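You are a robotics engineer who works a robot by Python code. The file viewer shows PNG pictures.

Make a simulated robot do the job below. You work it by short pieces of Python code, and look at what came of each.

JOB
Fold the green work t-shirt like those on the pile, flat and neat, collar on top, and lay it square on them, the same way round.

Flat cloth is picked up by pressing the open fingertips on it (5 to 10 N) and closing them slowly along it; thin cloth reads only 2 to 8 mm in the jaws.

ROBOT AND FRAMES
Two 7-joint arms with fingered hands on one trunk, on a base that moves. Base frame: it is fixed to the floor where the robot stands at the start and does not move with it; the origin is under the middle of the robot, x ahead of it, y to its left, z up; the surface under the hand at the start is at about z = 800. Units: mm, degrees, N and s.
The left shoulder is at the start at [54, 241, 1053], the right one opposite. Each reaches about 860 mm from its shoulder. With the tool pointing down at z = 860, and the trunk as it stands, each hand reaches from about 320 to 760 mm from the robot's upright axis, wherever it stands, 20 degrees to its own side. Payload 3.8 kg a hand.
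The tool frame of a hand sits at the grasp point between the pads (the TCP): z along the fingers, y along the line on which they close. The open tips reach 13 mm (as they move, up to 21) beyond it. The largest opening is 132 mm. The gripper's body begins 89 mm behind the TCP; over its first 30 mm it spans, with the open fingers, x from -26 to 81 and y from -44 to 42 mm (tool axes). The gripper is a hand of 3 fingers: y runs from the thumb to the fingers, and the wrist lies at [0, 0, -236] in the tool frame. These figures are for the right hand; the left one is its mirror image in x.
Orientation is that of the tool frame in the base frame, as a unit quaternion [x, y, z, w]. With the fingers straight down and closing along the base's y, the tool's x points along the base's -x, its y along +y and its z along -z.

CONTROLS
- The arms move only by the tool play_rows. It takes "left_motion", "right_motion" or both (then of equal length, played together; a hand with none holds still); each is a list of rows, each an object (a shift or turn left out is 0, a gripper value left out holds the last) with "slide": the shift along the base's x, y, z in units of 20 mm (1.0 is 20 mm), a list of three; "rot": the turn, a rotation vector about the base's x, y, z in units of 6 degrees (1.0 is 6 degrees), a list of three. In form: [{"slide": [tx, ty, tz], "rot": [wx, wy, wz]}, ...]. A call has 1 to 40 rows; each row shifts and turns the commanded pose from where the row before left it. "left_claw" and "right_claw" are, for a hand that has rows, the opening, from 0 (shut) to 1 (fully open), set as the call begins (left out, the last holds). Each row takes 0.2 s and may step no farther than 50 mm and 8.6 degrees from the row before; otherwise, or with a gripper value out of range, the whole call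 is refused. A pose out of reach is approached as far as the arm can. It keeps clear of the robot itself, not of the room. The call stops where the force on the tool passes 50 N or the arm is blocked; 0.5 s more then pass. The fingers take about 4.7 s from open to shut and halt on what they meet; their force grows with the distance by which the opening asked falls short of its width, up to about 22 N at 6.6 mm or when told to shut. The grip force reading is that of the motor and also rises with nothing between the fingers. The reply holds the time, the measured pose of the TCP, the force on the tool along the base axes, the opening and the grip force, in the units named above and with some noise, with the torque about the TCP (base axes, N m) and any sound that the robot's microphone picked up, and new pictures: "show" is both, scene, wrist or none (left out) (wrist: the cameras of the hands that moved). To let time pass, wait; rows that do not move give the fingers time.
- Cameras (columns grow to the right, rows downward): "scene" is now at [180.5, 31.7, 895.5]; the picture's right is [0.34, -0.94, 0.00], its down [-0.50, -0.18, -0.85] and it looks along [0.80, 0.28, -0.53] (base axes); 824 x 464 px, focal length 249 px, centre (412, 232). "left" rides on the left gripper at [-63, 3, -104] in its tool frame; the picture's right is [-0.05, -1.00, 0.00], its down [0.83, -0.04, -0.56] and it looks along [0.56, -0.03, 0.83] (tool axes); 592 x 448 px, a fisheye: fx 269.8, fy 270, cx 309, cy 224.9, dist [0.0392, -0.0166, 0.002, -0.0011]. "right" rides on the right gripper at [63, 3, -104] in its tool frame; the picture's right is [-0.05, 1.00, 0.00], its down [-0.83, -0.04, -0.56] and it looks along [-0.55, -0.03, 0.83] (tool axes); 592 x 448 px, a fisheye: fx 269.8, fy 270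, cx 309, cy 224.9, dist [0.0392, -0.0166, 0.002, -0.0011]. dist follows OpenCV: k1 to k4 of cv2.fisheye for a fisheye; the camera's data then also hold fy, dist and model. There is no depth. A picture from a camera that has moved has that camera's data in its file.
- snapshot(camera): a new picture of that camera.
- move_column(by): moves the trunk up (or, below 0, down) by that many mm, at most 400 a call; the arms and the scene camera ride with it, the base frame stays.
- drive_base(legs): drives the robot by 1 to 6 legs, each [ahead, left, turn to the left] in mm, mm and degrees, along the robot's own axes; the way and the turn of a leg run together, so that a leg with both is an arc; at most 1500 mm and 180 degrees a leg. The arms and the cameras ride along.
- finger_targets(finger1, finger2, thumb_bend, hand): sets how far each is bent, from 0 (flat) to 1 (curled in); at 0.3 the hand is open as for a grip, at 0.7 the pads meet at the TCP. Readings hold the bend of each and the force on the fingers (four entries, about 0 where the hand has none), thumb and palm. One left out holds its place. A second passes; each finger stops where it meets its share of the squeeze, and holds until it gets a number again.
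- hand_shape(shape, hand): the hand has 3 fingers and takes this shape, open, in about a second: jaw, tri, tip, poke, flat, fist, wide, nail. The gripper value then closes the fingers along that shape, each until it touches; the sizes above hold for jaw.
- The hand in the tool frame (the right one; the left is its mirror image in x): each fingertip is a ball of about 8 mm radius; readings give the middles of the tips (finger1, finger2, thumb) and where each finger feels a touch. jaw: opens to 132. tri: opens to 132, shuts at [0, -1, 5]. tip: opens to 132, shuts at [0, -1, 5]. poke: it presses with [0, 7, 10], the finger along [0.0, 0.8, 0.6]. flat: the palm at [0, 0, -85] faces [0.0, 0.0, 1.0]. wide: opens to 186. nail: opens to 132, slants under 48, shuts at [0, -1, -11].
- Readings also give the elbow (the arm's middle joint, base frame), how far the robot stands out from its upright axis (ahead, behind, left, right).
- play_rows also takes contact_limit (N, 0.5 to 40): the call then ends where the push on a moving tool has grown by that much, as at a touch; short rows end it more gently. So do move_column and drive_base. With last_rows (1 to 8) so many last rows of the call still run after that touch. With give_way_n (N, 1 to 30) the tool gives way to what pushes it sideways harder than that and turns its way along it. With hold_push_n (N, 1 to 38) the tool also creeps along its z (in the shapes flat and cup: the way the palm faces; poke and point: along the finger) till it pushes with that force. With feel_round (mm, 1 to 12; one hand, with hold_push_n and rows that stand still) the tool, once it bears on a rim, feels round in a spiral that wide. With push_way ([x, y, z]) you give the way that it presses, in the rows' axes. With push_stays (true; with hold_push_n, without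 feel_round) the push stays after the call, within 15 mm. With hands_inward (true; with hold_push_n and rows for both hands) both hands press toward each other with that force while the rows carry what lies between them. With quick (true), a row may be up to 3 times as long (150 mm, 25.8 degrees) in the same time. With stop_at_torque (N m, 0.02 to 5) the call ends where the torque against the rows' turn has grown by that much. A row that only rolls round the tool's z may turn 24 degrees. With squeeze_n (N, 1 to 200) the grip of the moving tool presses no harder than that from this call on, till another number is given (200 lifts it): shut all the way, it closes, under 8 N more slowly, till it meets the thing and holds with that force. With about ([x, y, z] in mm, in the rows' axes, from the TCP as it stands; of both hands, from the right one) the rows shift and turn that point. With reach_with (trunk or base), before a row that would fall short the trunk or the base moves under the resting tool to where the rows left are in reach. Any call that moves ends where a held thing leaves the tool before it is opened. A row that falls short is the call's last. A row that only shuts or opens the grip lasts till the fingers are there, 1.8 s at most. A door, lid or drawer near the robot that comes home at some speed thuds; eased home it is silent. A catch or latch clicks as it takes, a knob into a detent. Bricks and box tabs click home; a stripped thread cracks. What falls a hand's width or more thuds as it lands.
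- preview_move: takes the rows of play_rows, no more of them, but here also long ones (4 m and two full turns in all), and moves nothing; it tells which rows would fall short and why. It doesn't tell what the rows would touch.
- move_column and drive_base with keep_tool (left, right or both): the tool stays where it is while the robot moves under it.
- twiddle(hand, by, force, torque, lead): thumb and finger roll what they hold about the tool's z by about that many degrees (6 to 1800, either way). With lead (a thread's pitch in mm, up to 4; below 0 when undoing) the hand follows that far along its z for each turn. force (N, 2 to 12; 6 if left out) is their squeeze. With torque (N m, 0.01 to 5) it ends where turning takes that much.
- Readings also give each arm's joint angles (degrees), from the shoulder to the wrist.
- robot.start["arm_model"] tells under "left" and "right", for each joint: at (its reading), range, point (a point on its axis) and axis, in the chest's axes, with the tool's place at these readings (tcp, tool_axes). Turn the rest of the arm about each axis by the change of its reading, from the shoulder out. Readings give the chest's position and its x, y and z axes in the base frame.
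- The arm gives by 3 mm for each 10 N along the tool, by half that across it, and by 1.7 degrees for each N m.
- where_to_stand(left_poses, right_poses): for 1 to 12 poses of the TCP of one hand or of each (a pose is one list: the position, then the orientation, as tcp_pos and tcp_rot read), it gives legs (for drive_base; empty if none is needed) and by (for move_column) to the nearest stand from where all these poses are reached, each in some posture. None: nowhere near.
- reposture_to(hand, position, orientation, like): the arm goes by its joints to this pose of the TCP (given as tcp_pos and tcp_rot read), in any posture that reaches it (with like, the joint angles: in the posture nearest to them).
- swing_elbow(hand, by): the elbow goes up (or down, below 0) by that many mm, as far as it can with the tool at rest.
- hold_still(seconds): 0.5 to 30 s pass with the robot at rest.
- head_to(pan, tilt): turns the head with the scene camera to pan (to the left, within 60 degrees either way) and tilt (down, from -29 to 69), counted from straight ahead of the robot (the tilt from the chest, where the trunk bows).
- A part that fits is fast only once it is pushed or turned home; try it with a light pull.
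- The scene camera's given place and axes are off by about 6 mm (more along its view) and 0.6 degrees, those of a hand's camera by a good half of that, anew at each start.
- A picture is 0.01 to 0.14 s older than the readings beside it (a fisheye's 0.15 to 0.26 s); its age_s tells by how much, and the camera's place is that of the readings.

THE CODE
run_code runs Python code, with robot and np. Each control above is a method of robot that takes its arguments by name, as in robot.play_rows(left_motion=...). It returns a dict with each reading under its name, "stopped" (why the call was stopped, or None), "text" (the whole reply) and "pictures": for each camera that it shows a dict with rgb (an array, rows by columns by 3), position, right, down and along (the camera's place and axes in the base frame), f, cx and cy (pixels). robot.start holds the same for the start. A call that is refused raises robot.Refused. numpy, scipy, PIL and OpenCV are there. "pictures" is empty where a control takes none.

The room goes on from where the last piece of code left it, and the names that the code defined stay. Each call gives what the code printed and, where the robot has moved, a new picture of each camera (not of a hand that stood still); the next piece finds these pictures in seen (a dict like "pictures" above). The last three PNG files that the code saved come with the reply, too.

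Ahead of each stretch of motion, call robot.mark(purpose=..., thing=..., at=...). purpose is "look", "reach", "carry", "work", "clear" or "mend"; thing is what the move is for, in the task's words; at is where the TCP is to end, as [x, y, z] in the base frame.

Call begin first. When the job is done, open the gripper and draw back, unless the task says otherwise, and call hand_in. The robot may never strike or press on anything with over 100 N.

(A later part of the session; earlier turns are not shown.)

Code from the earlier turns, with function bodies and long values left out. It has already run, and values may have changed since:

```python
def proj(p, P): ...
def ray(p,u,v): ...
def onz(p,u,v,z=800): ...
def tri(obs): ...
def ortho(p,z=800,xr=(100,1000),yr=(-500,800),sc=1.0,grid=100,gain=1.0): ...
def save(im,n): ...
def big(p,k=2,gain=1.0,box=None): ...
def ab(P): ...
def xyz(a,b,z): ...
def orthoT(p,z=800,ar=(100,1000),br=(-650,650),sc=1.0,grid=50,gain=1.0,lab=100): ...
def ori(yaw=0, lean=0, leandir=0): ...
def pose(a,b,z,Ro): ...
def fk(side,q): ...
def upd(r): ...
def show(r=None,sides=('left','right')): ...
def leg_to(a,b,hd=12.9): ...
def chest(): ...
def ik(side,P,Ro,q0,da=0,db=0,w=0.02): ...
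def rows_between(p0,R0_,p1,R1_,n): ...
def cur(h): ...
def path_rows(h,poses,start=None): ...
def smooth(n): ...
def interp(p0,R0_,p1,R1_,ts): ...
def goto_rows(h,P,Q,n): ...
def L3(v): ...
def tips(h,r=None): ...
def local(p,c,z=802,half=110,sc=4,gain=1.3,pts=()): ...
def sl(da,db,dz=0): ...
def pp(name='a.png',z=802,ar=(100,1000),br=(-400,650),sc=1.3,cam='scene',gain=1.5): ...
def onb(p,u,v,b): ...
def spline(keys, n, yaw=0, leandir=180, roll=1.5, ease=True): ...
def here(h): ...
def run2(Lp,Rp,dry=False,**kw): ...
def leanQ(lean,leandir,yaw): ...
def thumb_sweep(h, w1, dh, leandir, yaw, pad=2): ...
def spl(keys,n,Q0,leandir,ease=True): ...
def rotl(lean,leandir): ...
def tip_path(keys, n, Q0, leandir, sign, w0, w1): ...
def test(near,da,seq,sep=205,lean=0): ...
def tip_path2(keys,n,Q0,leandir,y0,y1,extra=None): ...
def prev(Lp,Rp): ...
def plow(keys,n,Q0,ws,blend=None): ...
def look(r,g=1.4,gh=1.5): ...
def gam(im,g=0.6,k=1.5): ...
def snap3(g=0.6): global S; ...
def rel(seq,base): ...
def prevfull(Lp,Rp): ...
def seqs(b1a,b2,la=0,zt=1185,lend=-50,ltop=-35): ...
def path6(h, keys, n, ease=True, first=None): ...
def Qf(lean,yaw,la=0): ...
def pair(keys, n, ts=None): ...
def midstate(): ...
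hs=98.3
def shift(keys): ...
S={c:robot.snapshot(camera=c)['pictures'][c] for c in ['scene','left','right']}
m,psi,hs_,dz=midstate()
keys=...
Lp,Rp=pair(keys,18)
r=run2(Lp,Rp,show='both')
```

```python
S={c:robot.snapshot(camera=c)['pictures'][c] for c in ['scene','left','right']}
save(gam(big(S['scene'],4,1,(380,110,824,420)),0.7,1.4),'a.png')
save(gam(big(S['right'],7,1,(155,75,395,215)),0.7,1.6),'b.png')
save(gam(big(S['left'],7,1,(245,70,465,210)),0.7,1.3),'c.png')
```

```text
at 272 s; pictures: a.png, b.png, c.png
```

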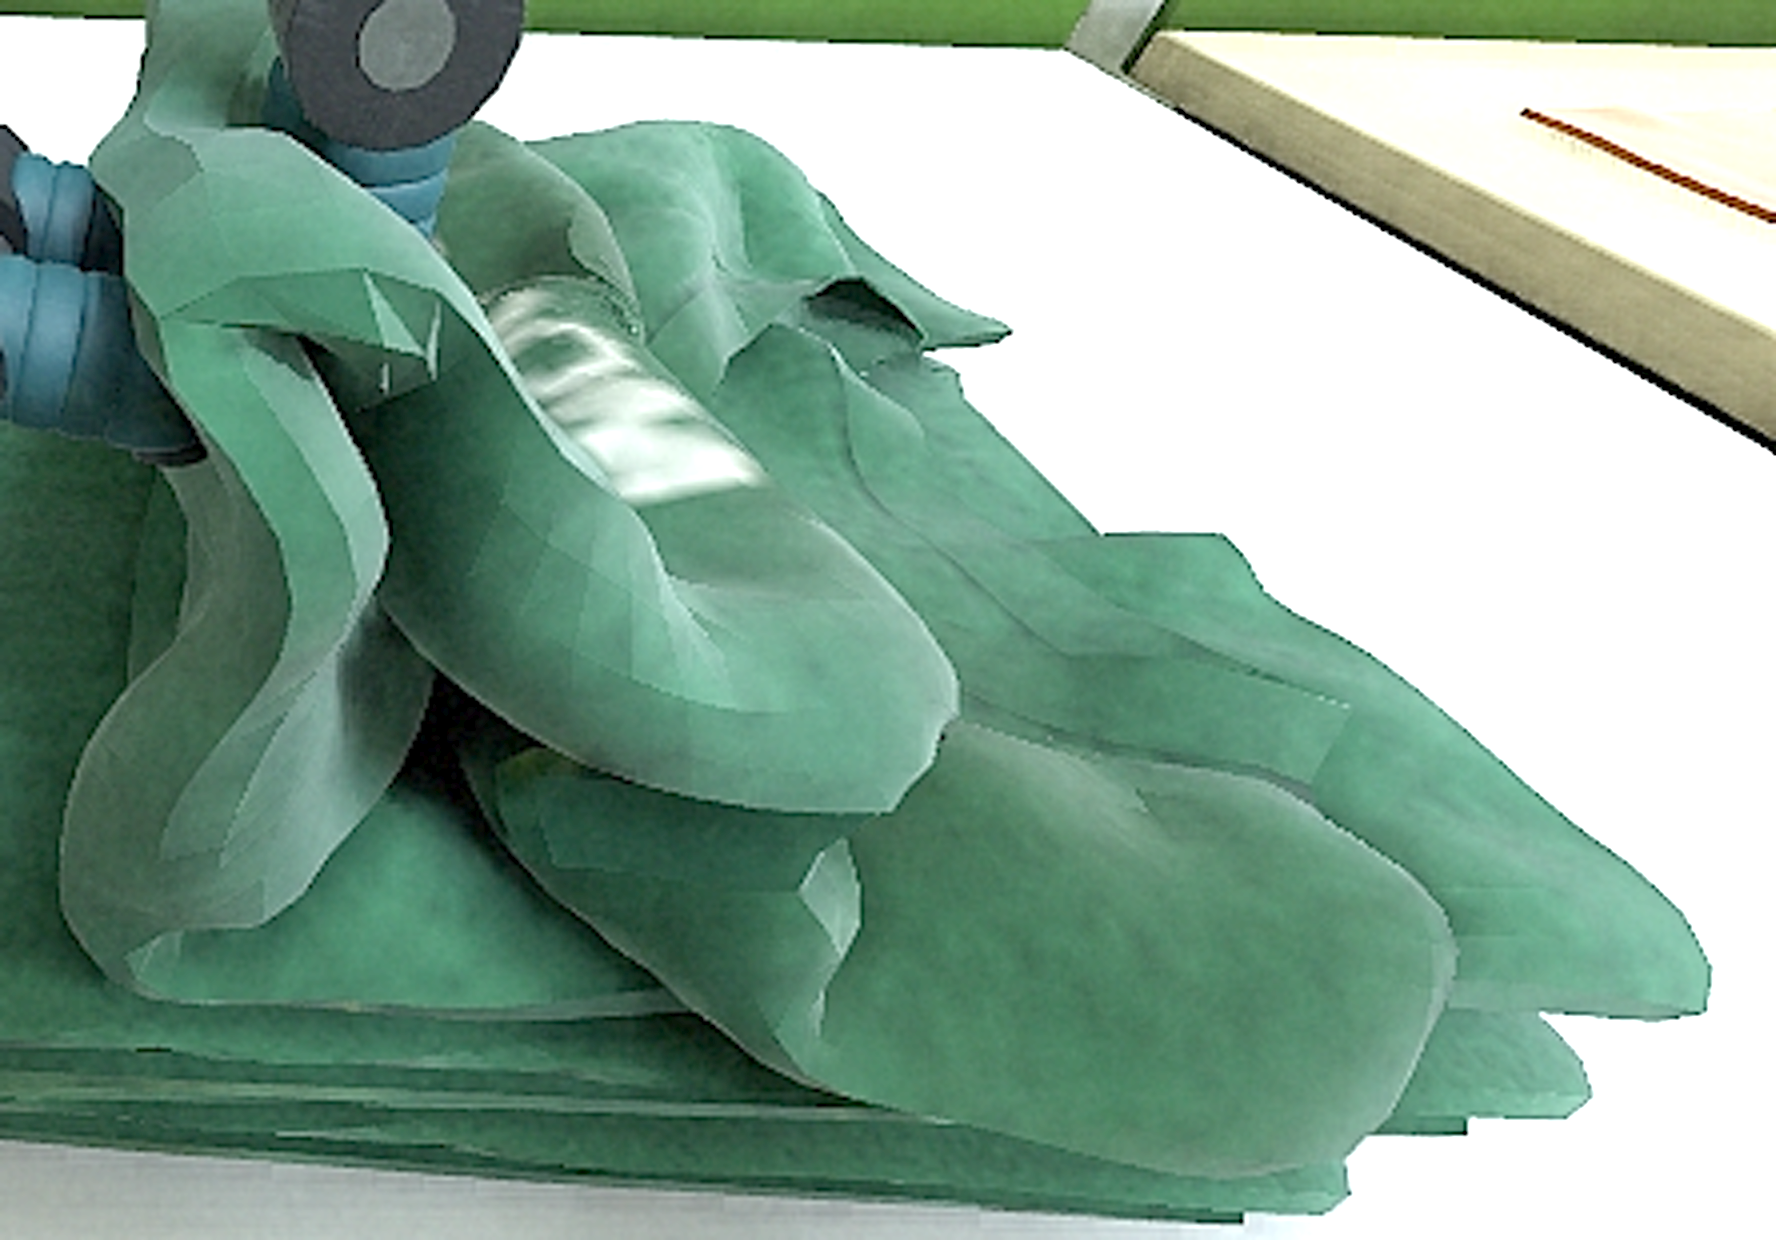

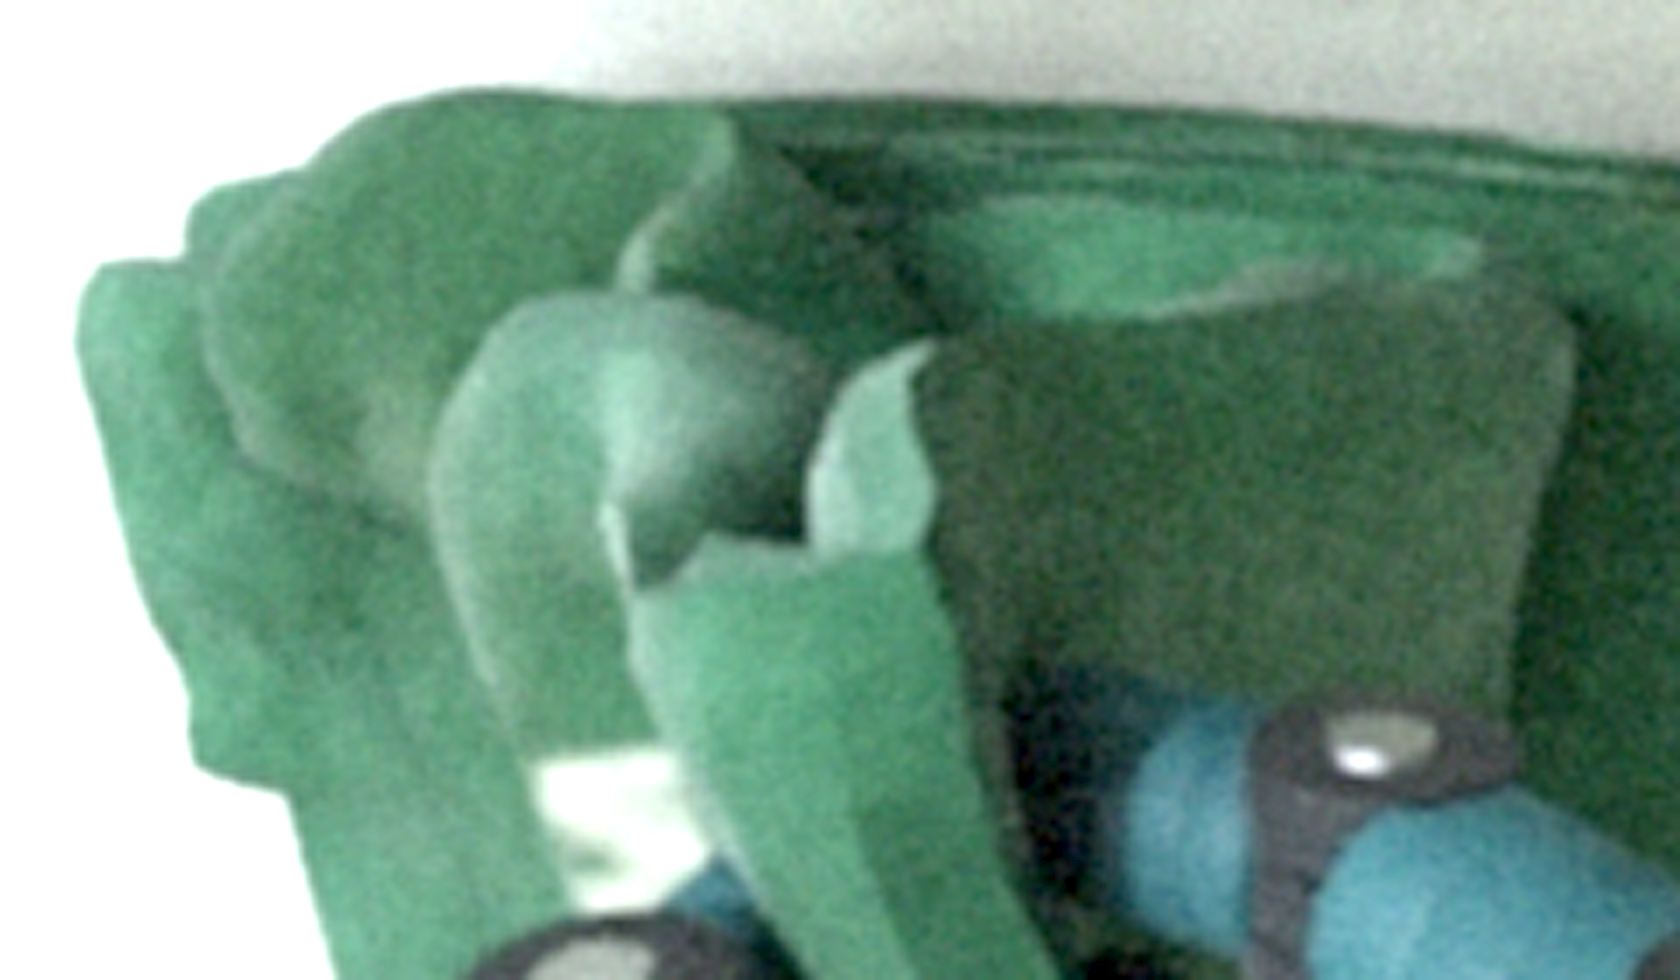

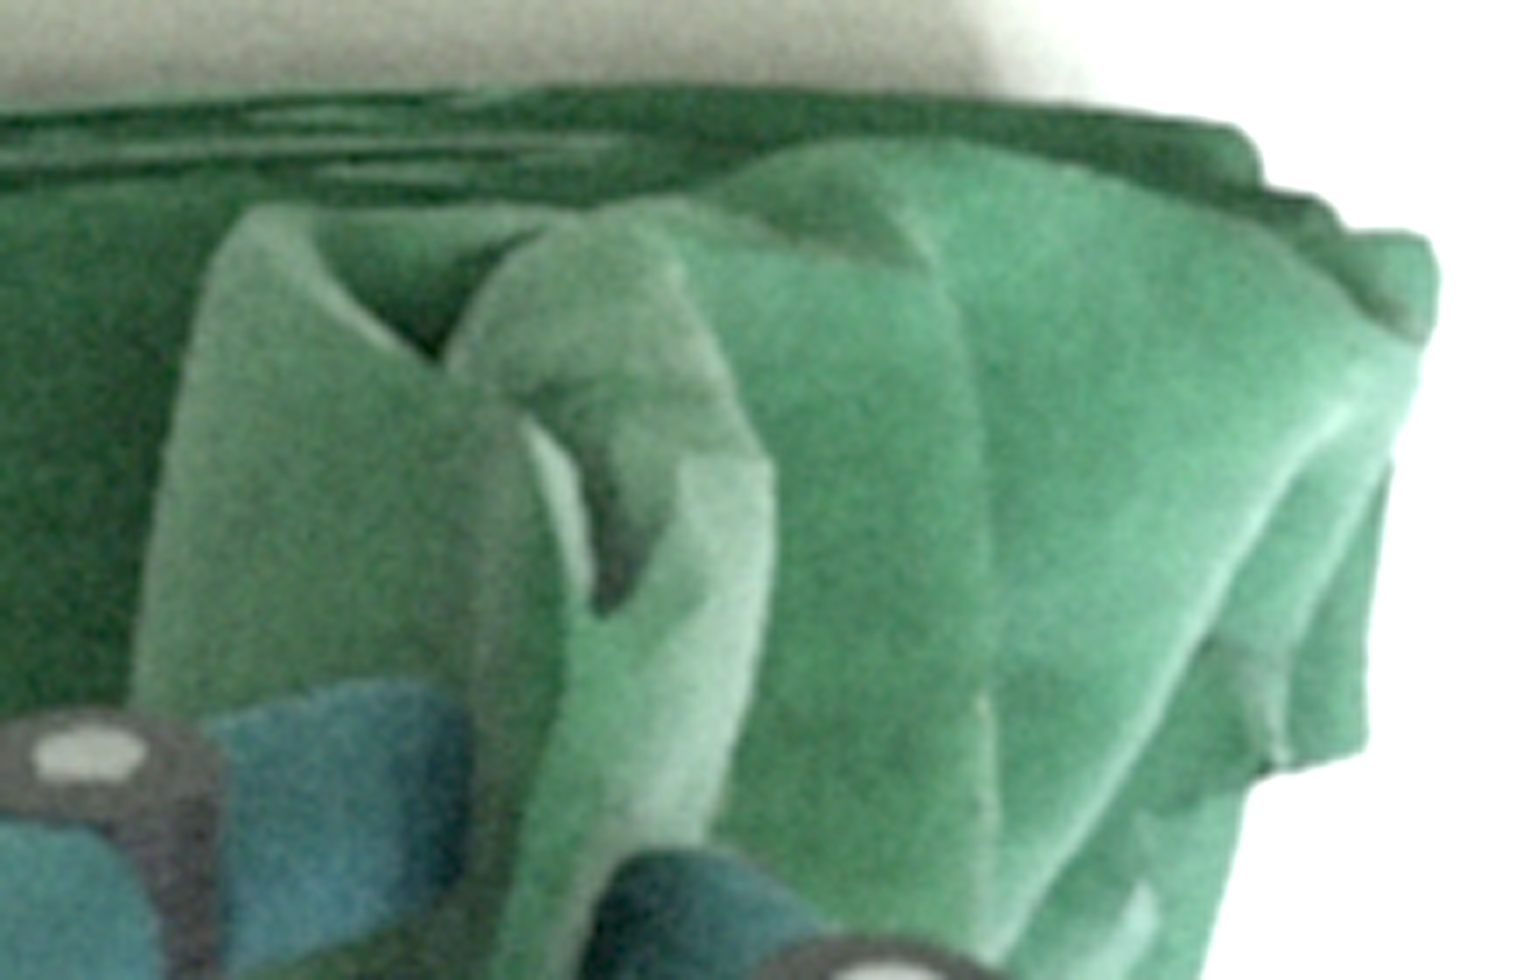

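```python
m,psi,hs_,dz=midstate()
keys=[(*m,-24,-0.5,psi,hs,dz),(410,-333,972,-23,-0.5,0.2,hs,5),(410,-305,962,-22,-0.5,0.2,hs,5)]
Lp,Rp=pair(keys,7)
r=run2(Lp,Rp,show='both')
if r:
    snap3()
    save(gam(orthoT(S['scene'],866,(220,600),(-660,-200),2.5,grid=20,gain=1,lab=40),0.8,1.2),'c.png')
```

```text
t 274.0 stopped None
left ab [ 508.1 -304.8  964.5] z [-0.   -0.39 -0.92] y [ 0.01  0.92 -0.39] F [ 0.4 -0.  -0.2] w 4.6 g 21.9 
   tips [[-12.0, 3.0, 5.6], [11.9, 2.1, 4.6], [-0.1, -17.2, 3.0]] ff [0.1, 0.0, 0.0, 0.1, 0.1, 0.0] 
   q [101.3, 55.9, -85.5, 97.5, -68.9, 59.6, -33.3] elb [ 345.   34. 1231.]
right ab [ 311.6 -305.9  959.8] z [-0.01 -0.4  -0.92] y [ 0.01  0.92 -0.4 ] F [ 0.7 -0.3  0.9] w 3.4 g 22.3 
   tips [[11.9, 2.9, 4.7], [-11.6, 2.5, 5.4], [0.0, -16.8, 4.3]] ff [0.1, 0.1, 0.0, 0.1, 0.0, 0.0] 
   q [134.5, 11.7, -102.5, 97.6, 123.4, -78.8, 8.1] elb [ 327. -467. 1332.]
base ab [  21. -354.] 18.5 chest [  21. -356. 1168.] [0.9287, 0.3075, -0.2073] [-463.0, 18.0]
at 274 s; pictures: scene, right, left, a.png, b.png, c.png
```

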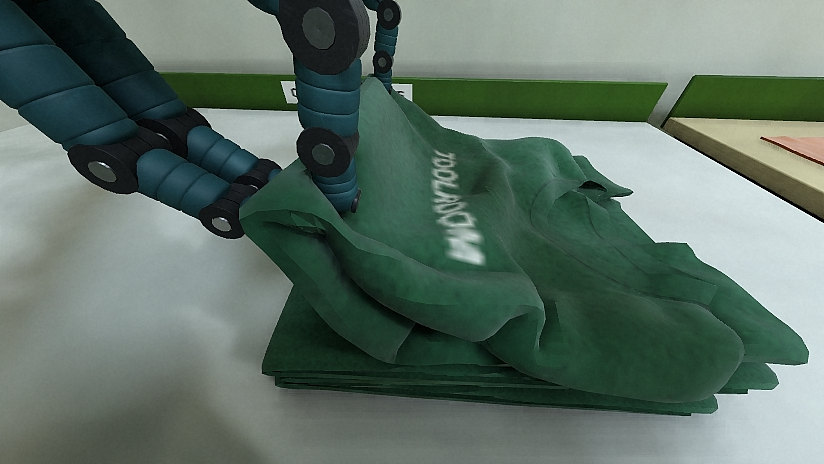

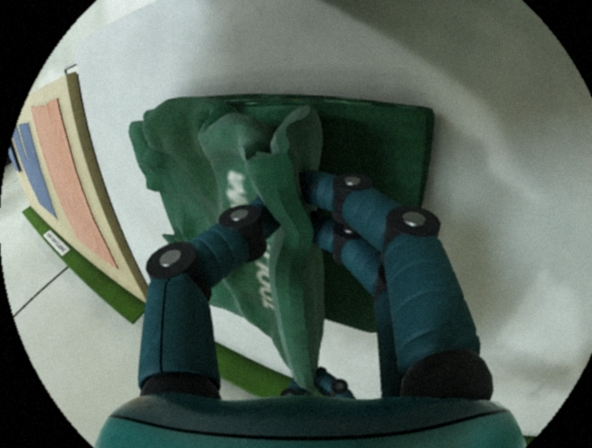

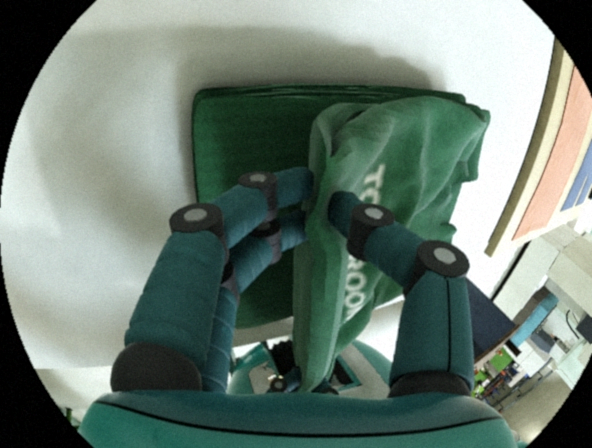

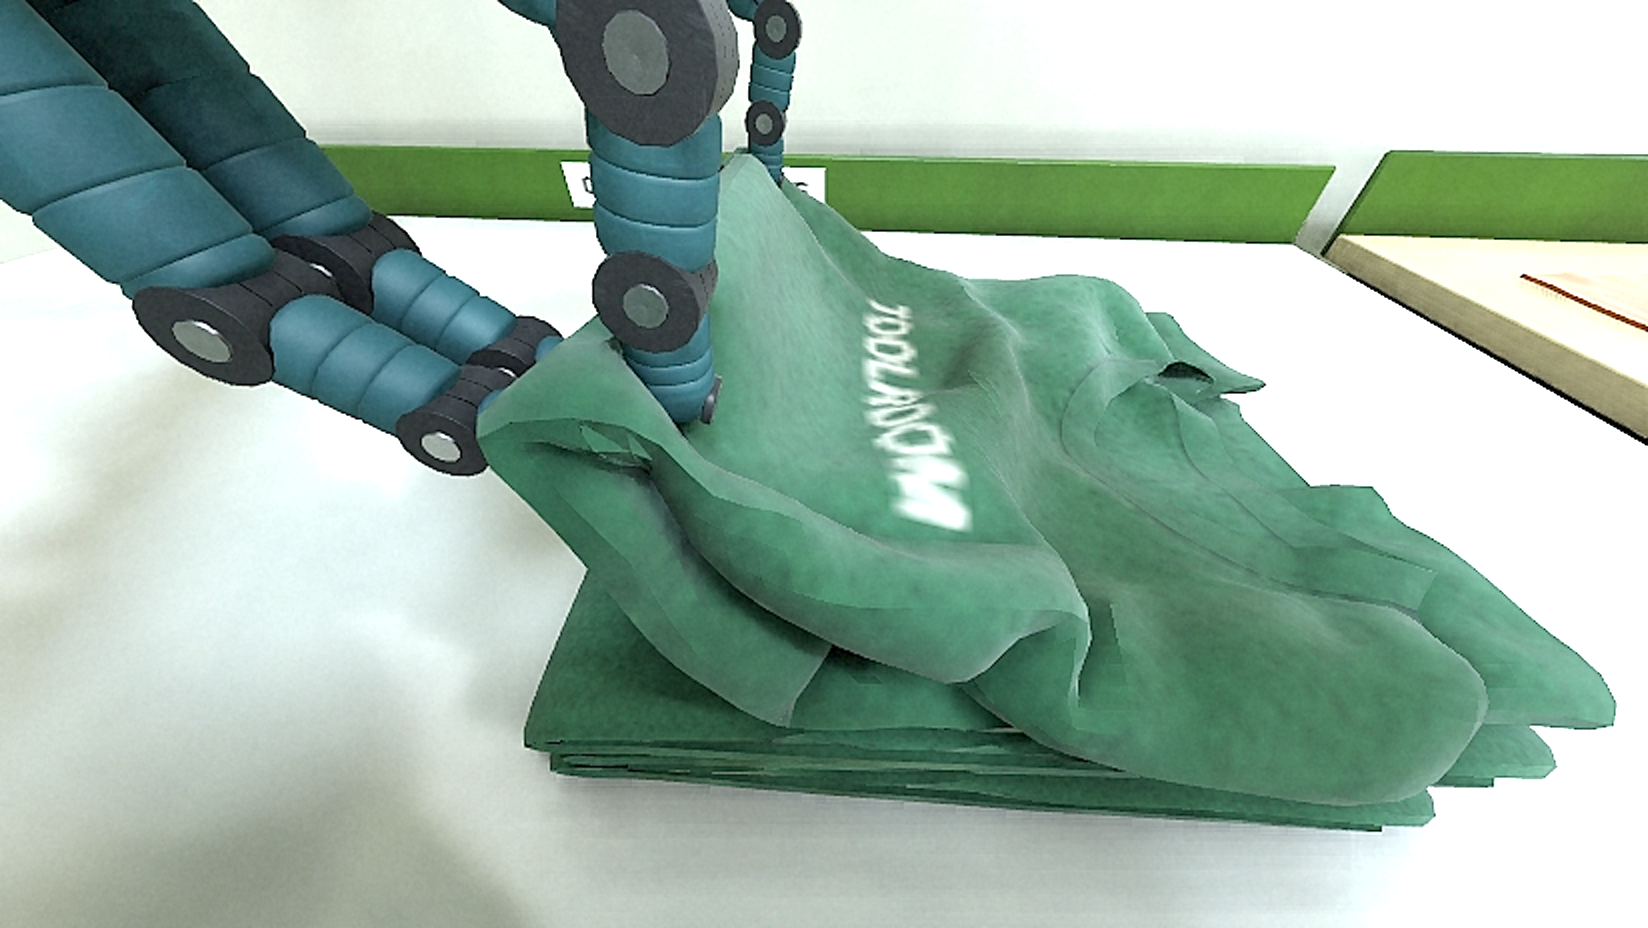

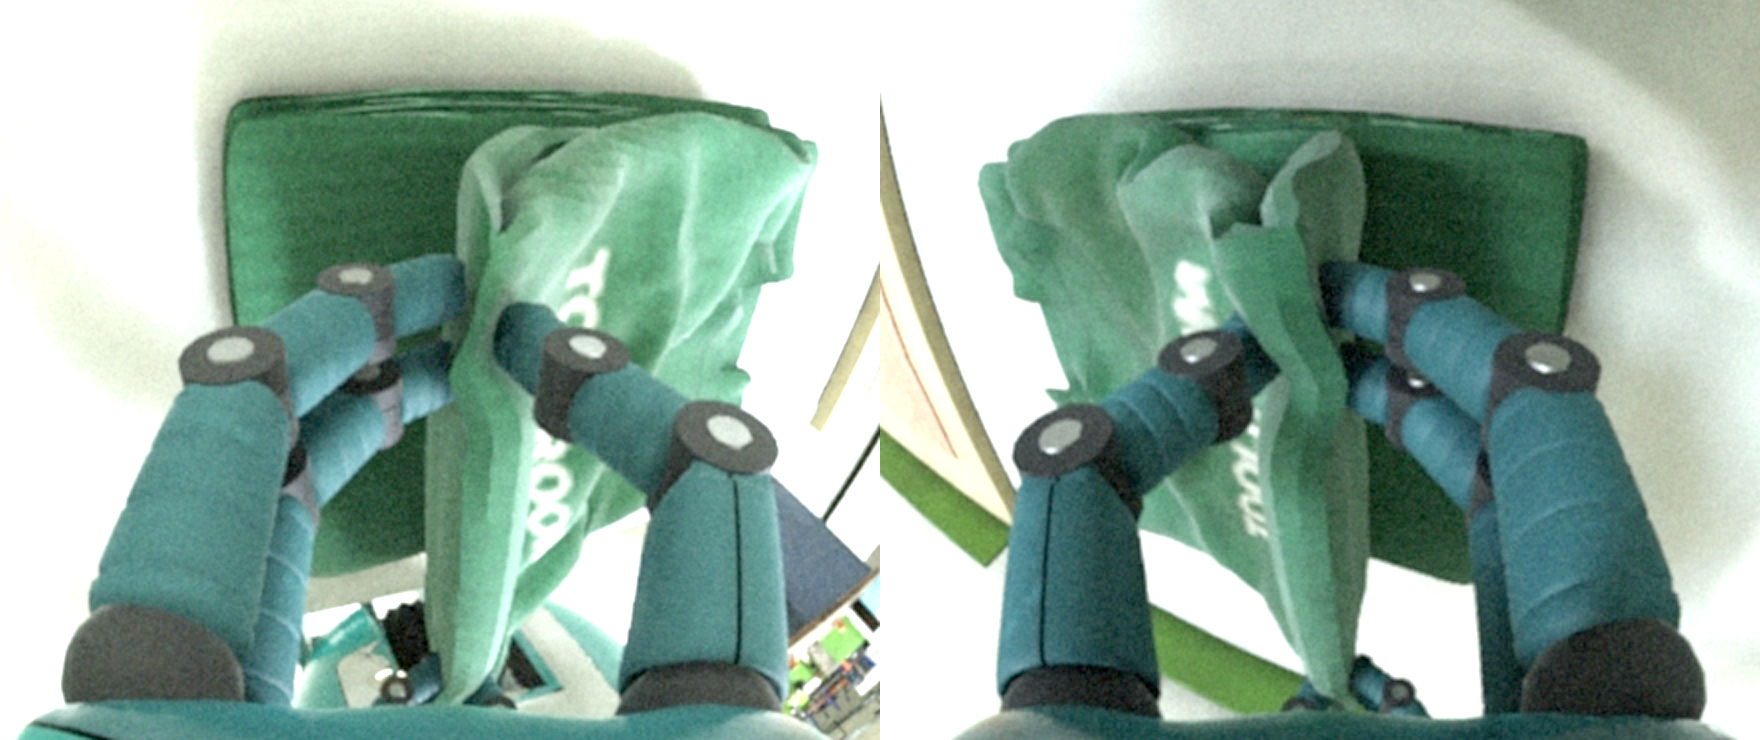

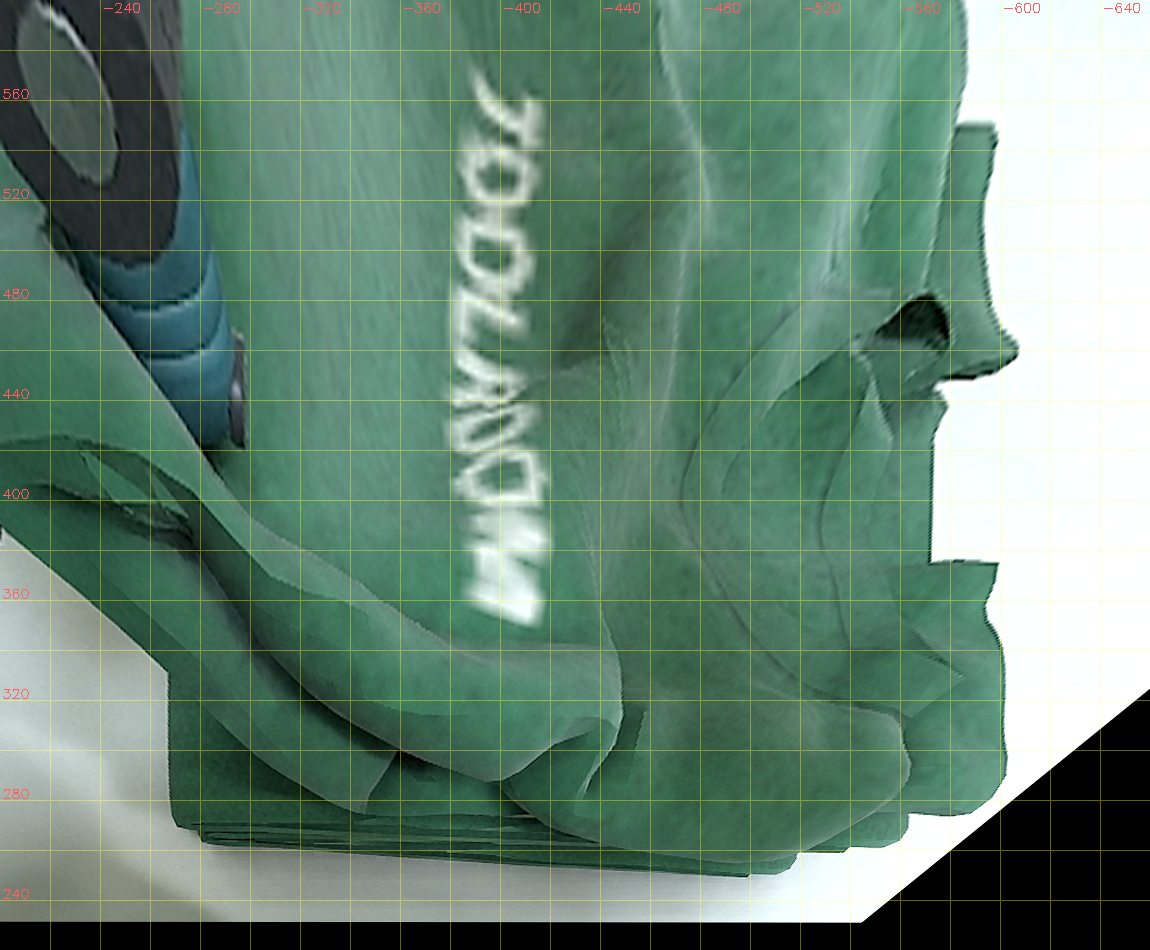

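```python
m,psi,hs_,dz=midstate()
keys=[(*m,-22,-0.5,psi,hs,dz),(410,-287,938,-19,-1.5,-2,hs,5),(410,-278,908,-15,-2.5,-3.8,hs,5)]
Lp,Rp=pair(keys,8)
r=run2(Lp,Rp,show='both')
if r:
    snap3()
    save(gam(orthoT(S['scene'],872,(220,600),(-660,-200),2.5,grid=20,gain=1,lab=40),0.8,1.2),'c.png')
```

```text
t 276.8 stopped None
left ab [ 508.8 -285.1  910.6] z [-0.02 -0.29 -0.96] y [ 0.05  0.96 -0.29] F [-0.1  0.3  0.2] w 4.6 g 22.2 
   tips [[-12.0, 3.0, 5.6], [11.9, 2.1, 4.6], [-0.1, -17.2, 3.0]] ff [0.1, 0.0, 0.1, 0.0, 0.0, 0.0] 
   q [99.1, 53.1, -89.4, 95.9, -74.6, 60.3, -34.1] elb [ 353.   24. 1214.]
right ab [ 312.3 -272.2  905.6] z [-0.01 -0.29 -0.96] y [ 0.04  0.96 -0.29] F [ 0.9 -0.7  0.7] w 3.4 g 22.8 
   tips [[11.9, 2.9, 4.7], [-11.6, 2.5, 5.4], [0.0, -16.8, 4.3]] ff [0.0, 0.0, 0.0, 0.0, 0.0, 0.0] 
   q [129.9, 7.2, -104.7, 94.6, 118.6, -69.9, 11.4] elb [ 335. -452. 1299.]
base ab [  21. -354.] 18.5 chest [  21. -356. 1168.] [0.9285, 0.3075, -0.2081] [-463.0, 18.0]
at 277 s; pictures: scene, right, left, a.png, b.png, c.png
```

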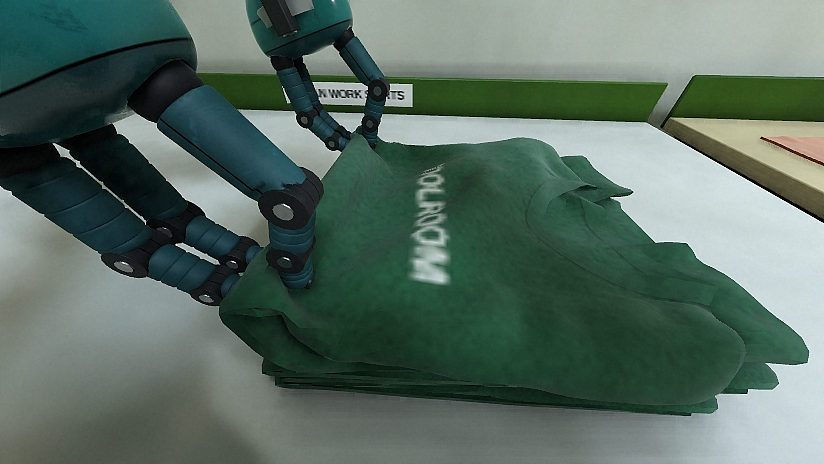

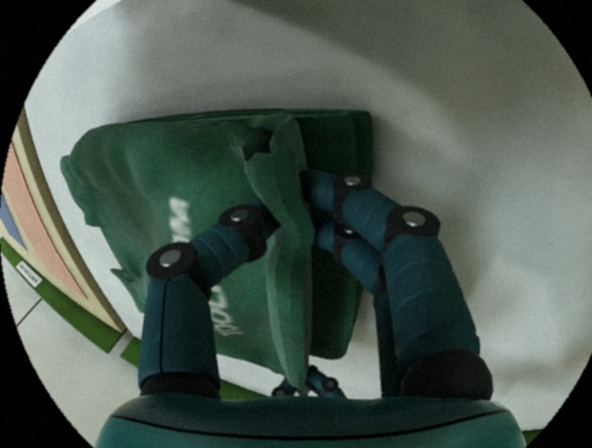

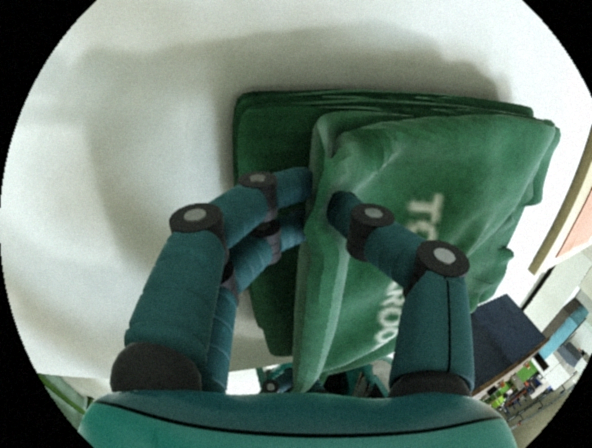

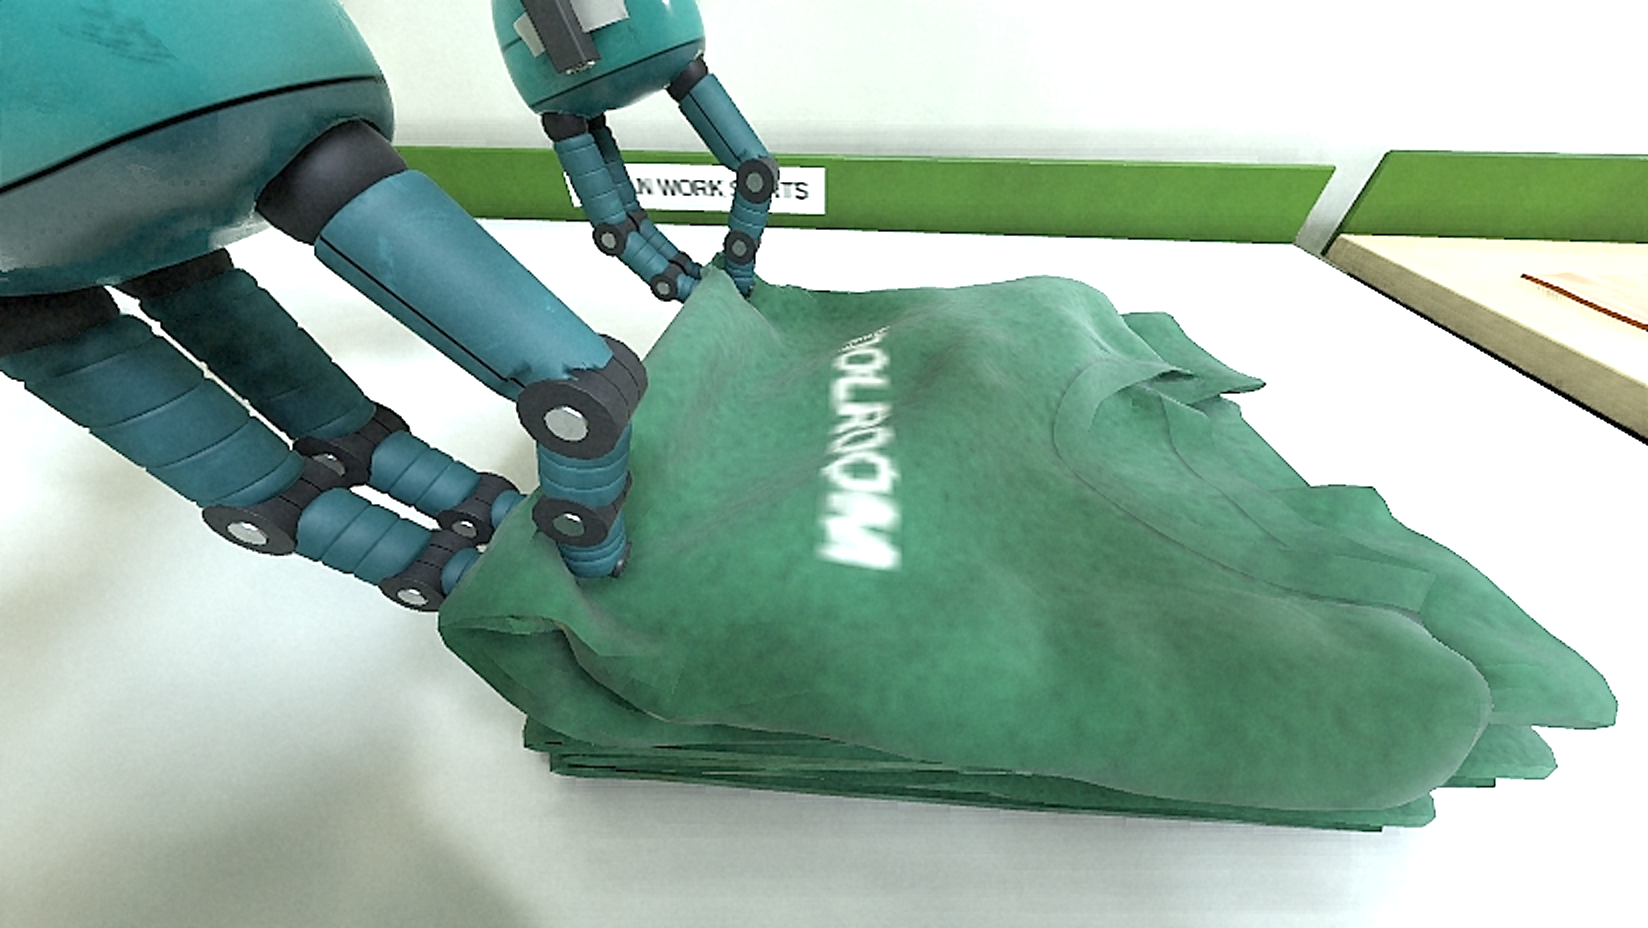

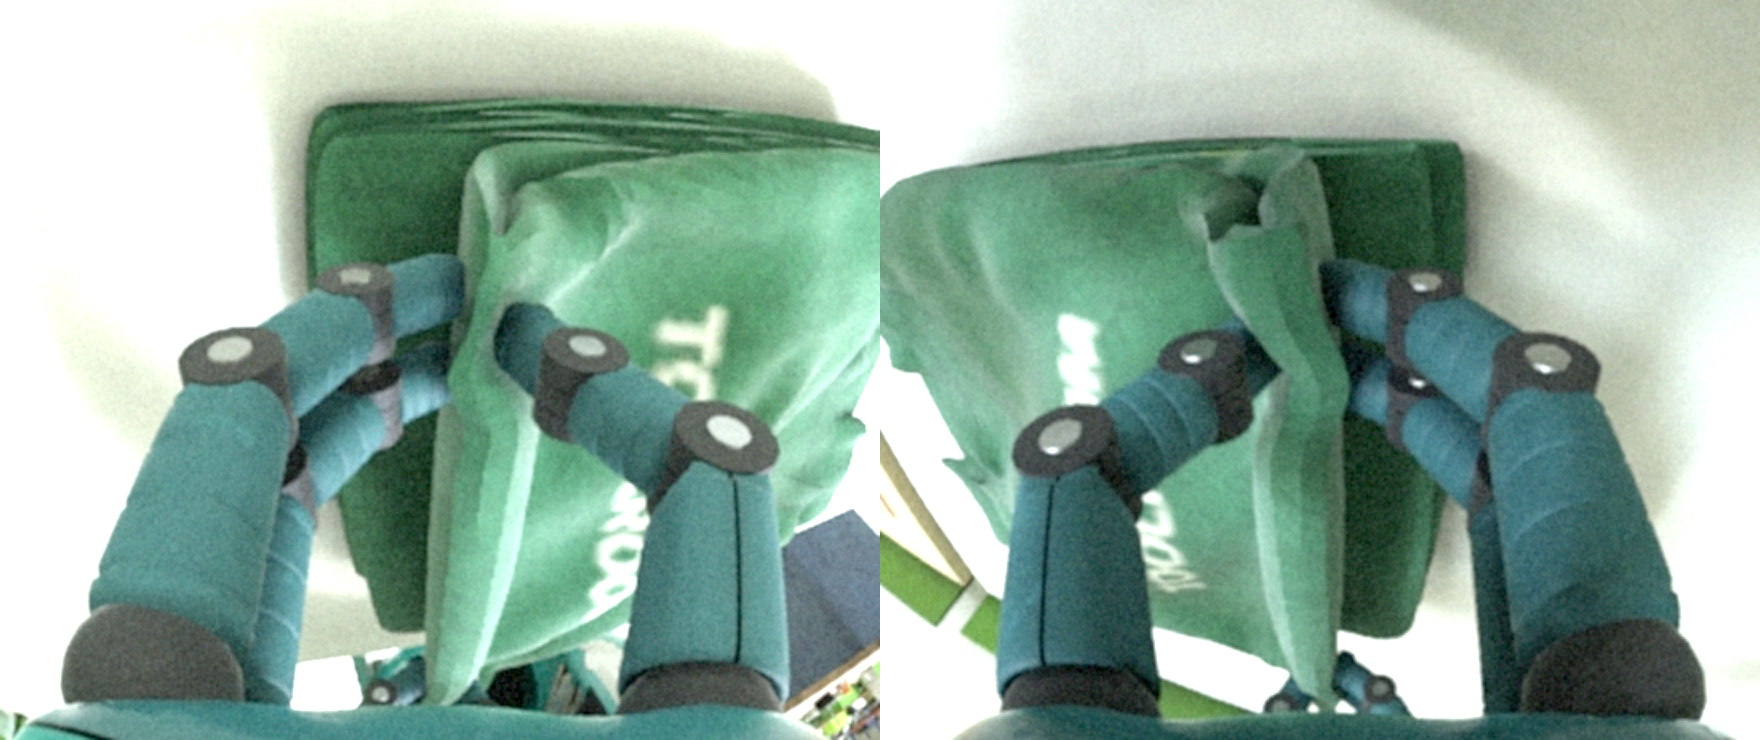

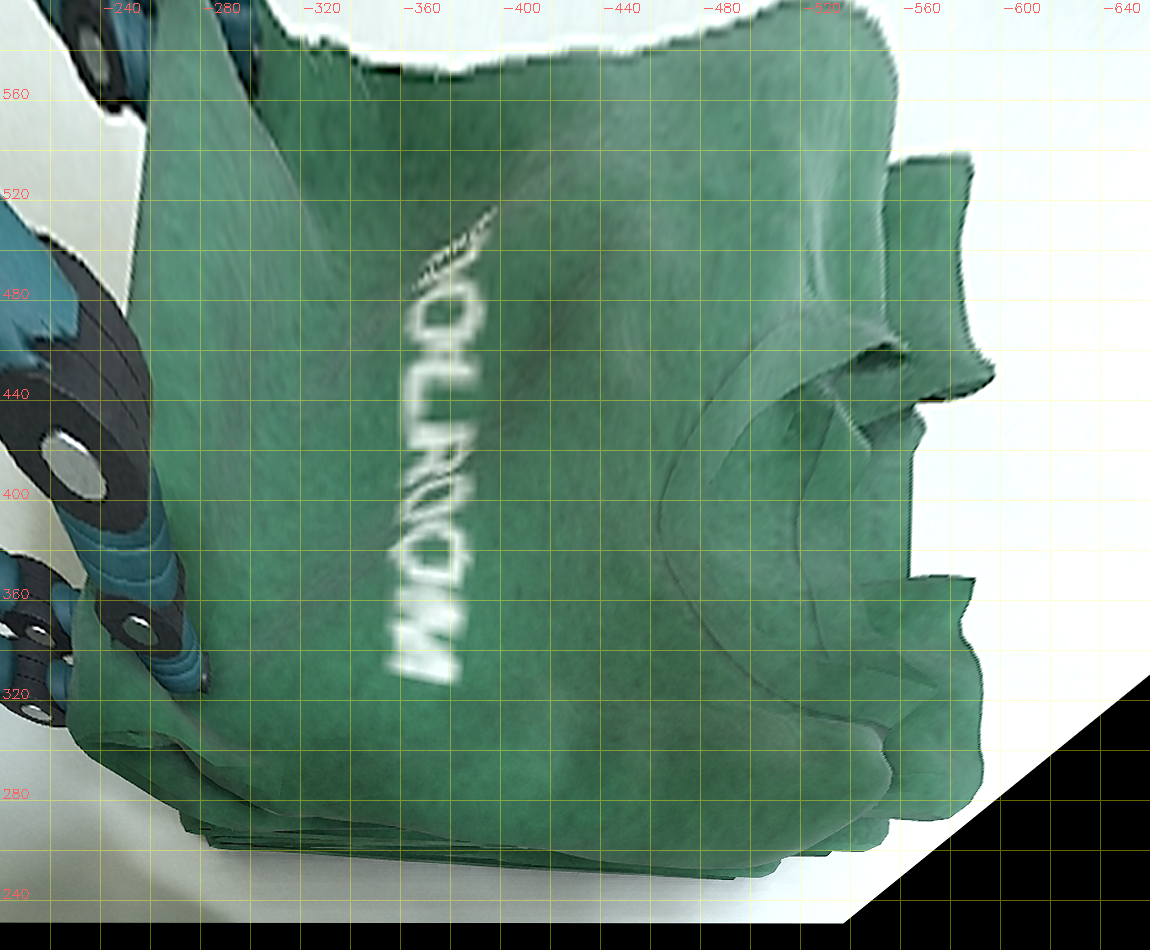

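```python
m,psi,hs_,dz=midstate()
keys=[(*m,-15,-2.5,psi,hs,dz),(410.5,-277,897,-30,-2,-3.2,hs,5),(410.5,-277,885,-45,-1.5,-2.8,hs,5)]
Lp,Rp=pair(keys,8)
r=run2(Lp,Rp,show='both')
if r:
    snap3()
    for h in ['left','right']: print(h,[ab(t).round(1) for t in tips(h)])
    save(gam(big(S['scene'],5,1,(140,230,440,420)),0.7,1.4),'c.png')
```

```text
t 280.6 stopped None
left ab [ 508.5 -281.7  887. ] z [-0.01 -0.72 -0.69] y [ 0.02  0.69 -0.72] F [0.4 0.2 0.7] w 4.9 g 21.5 
   tips [[-12.0, 3.0, 5.6], [11.9, 2.1, 4.6], [-0.2, -18.0, 3.7]] ff [0.0, 0.0, 0.1, 0.0, 0.0, 0.0] 
   q [75.3, 60.9, -74.2, 94.3, -56.5, 45.3, -62.9] elb [ 305.   91. 1129.]
right ab [ 312.1 -271.6  882.1] z [-0.02 -0.72 -0.69] y [ 0.02  0.69 -0.72] F [ 0.7 -0.2  1.6] w 3.4 g 21.7 
   tips [[11.8, 3.0, 4.2], [-11.6, 2.5, 5.4], [0.0, -16.8, 4.3]] ff [0.0, 0.0, 0.0, 0.1, 0.0, 0.1] 
   q [123.8, -18.4, -112.9, 58.9, 126.1, -100.5, -0.6] elb [ 282. -352. 1205.]
base ab [  21. -354.] 18.5 chest [  21. -356. 1168.] [0.9287, 0.3075, -0.2072] [-463.0, 18.0]
left [array([ 520.4, -283.9,  881. ]), array([ 496.6, -283.3,  882.3]), array([ 508.3, -296.8,  897.4])]
right [array([ 300.3, -272.2,  877. ]), array([ 323.7, -274.1,  876.6]), array([ 311.7, -286.4,  891.2])]
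at 281 s; pictures: scene, right, left, a.png, b.png, c.png
```

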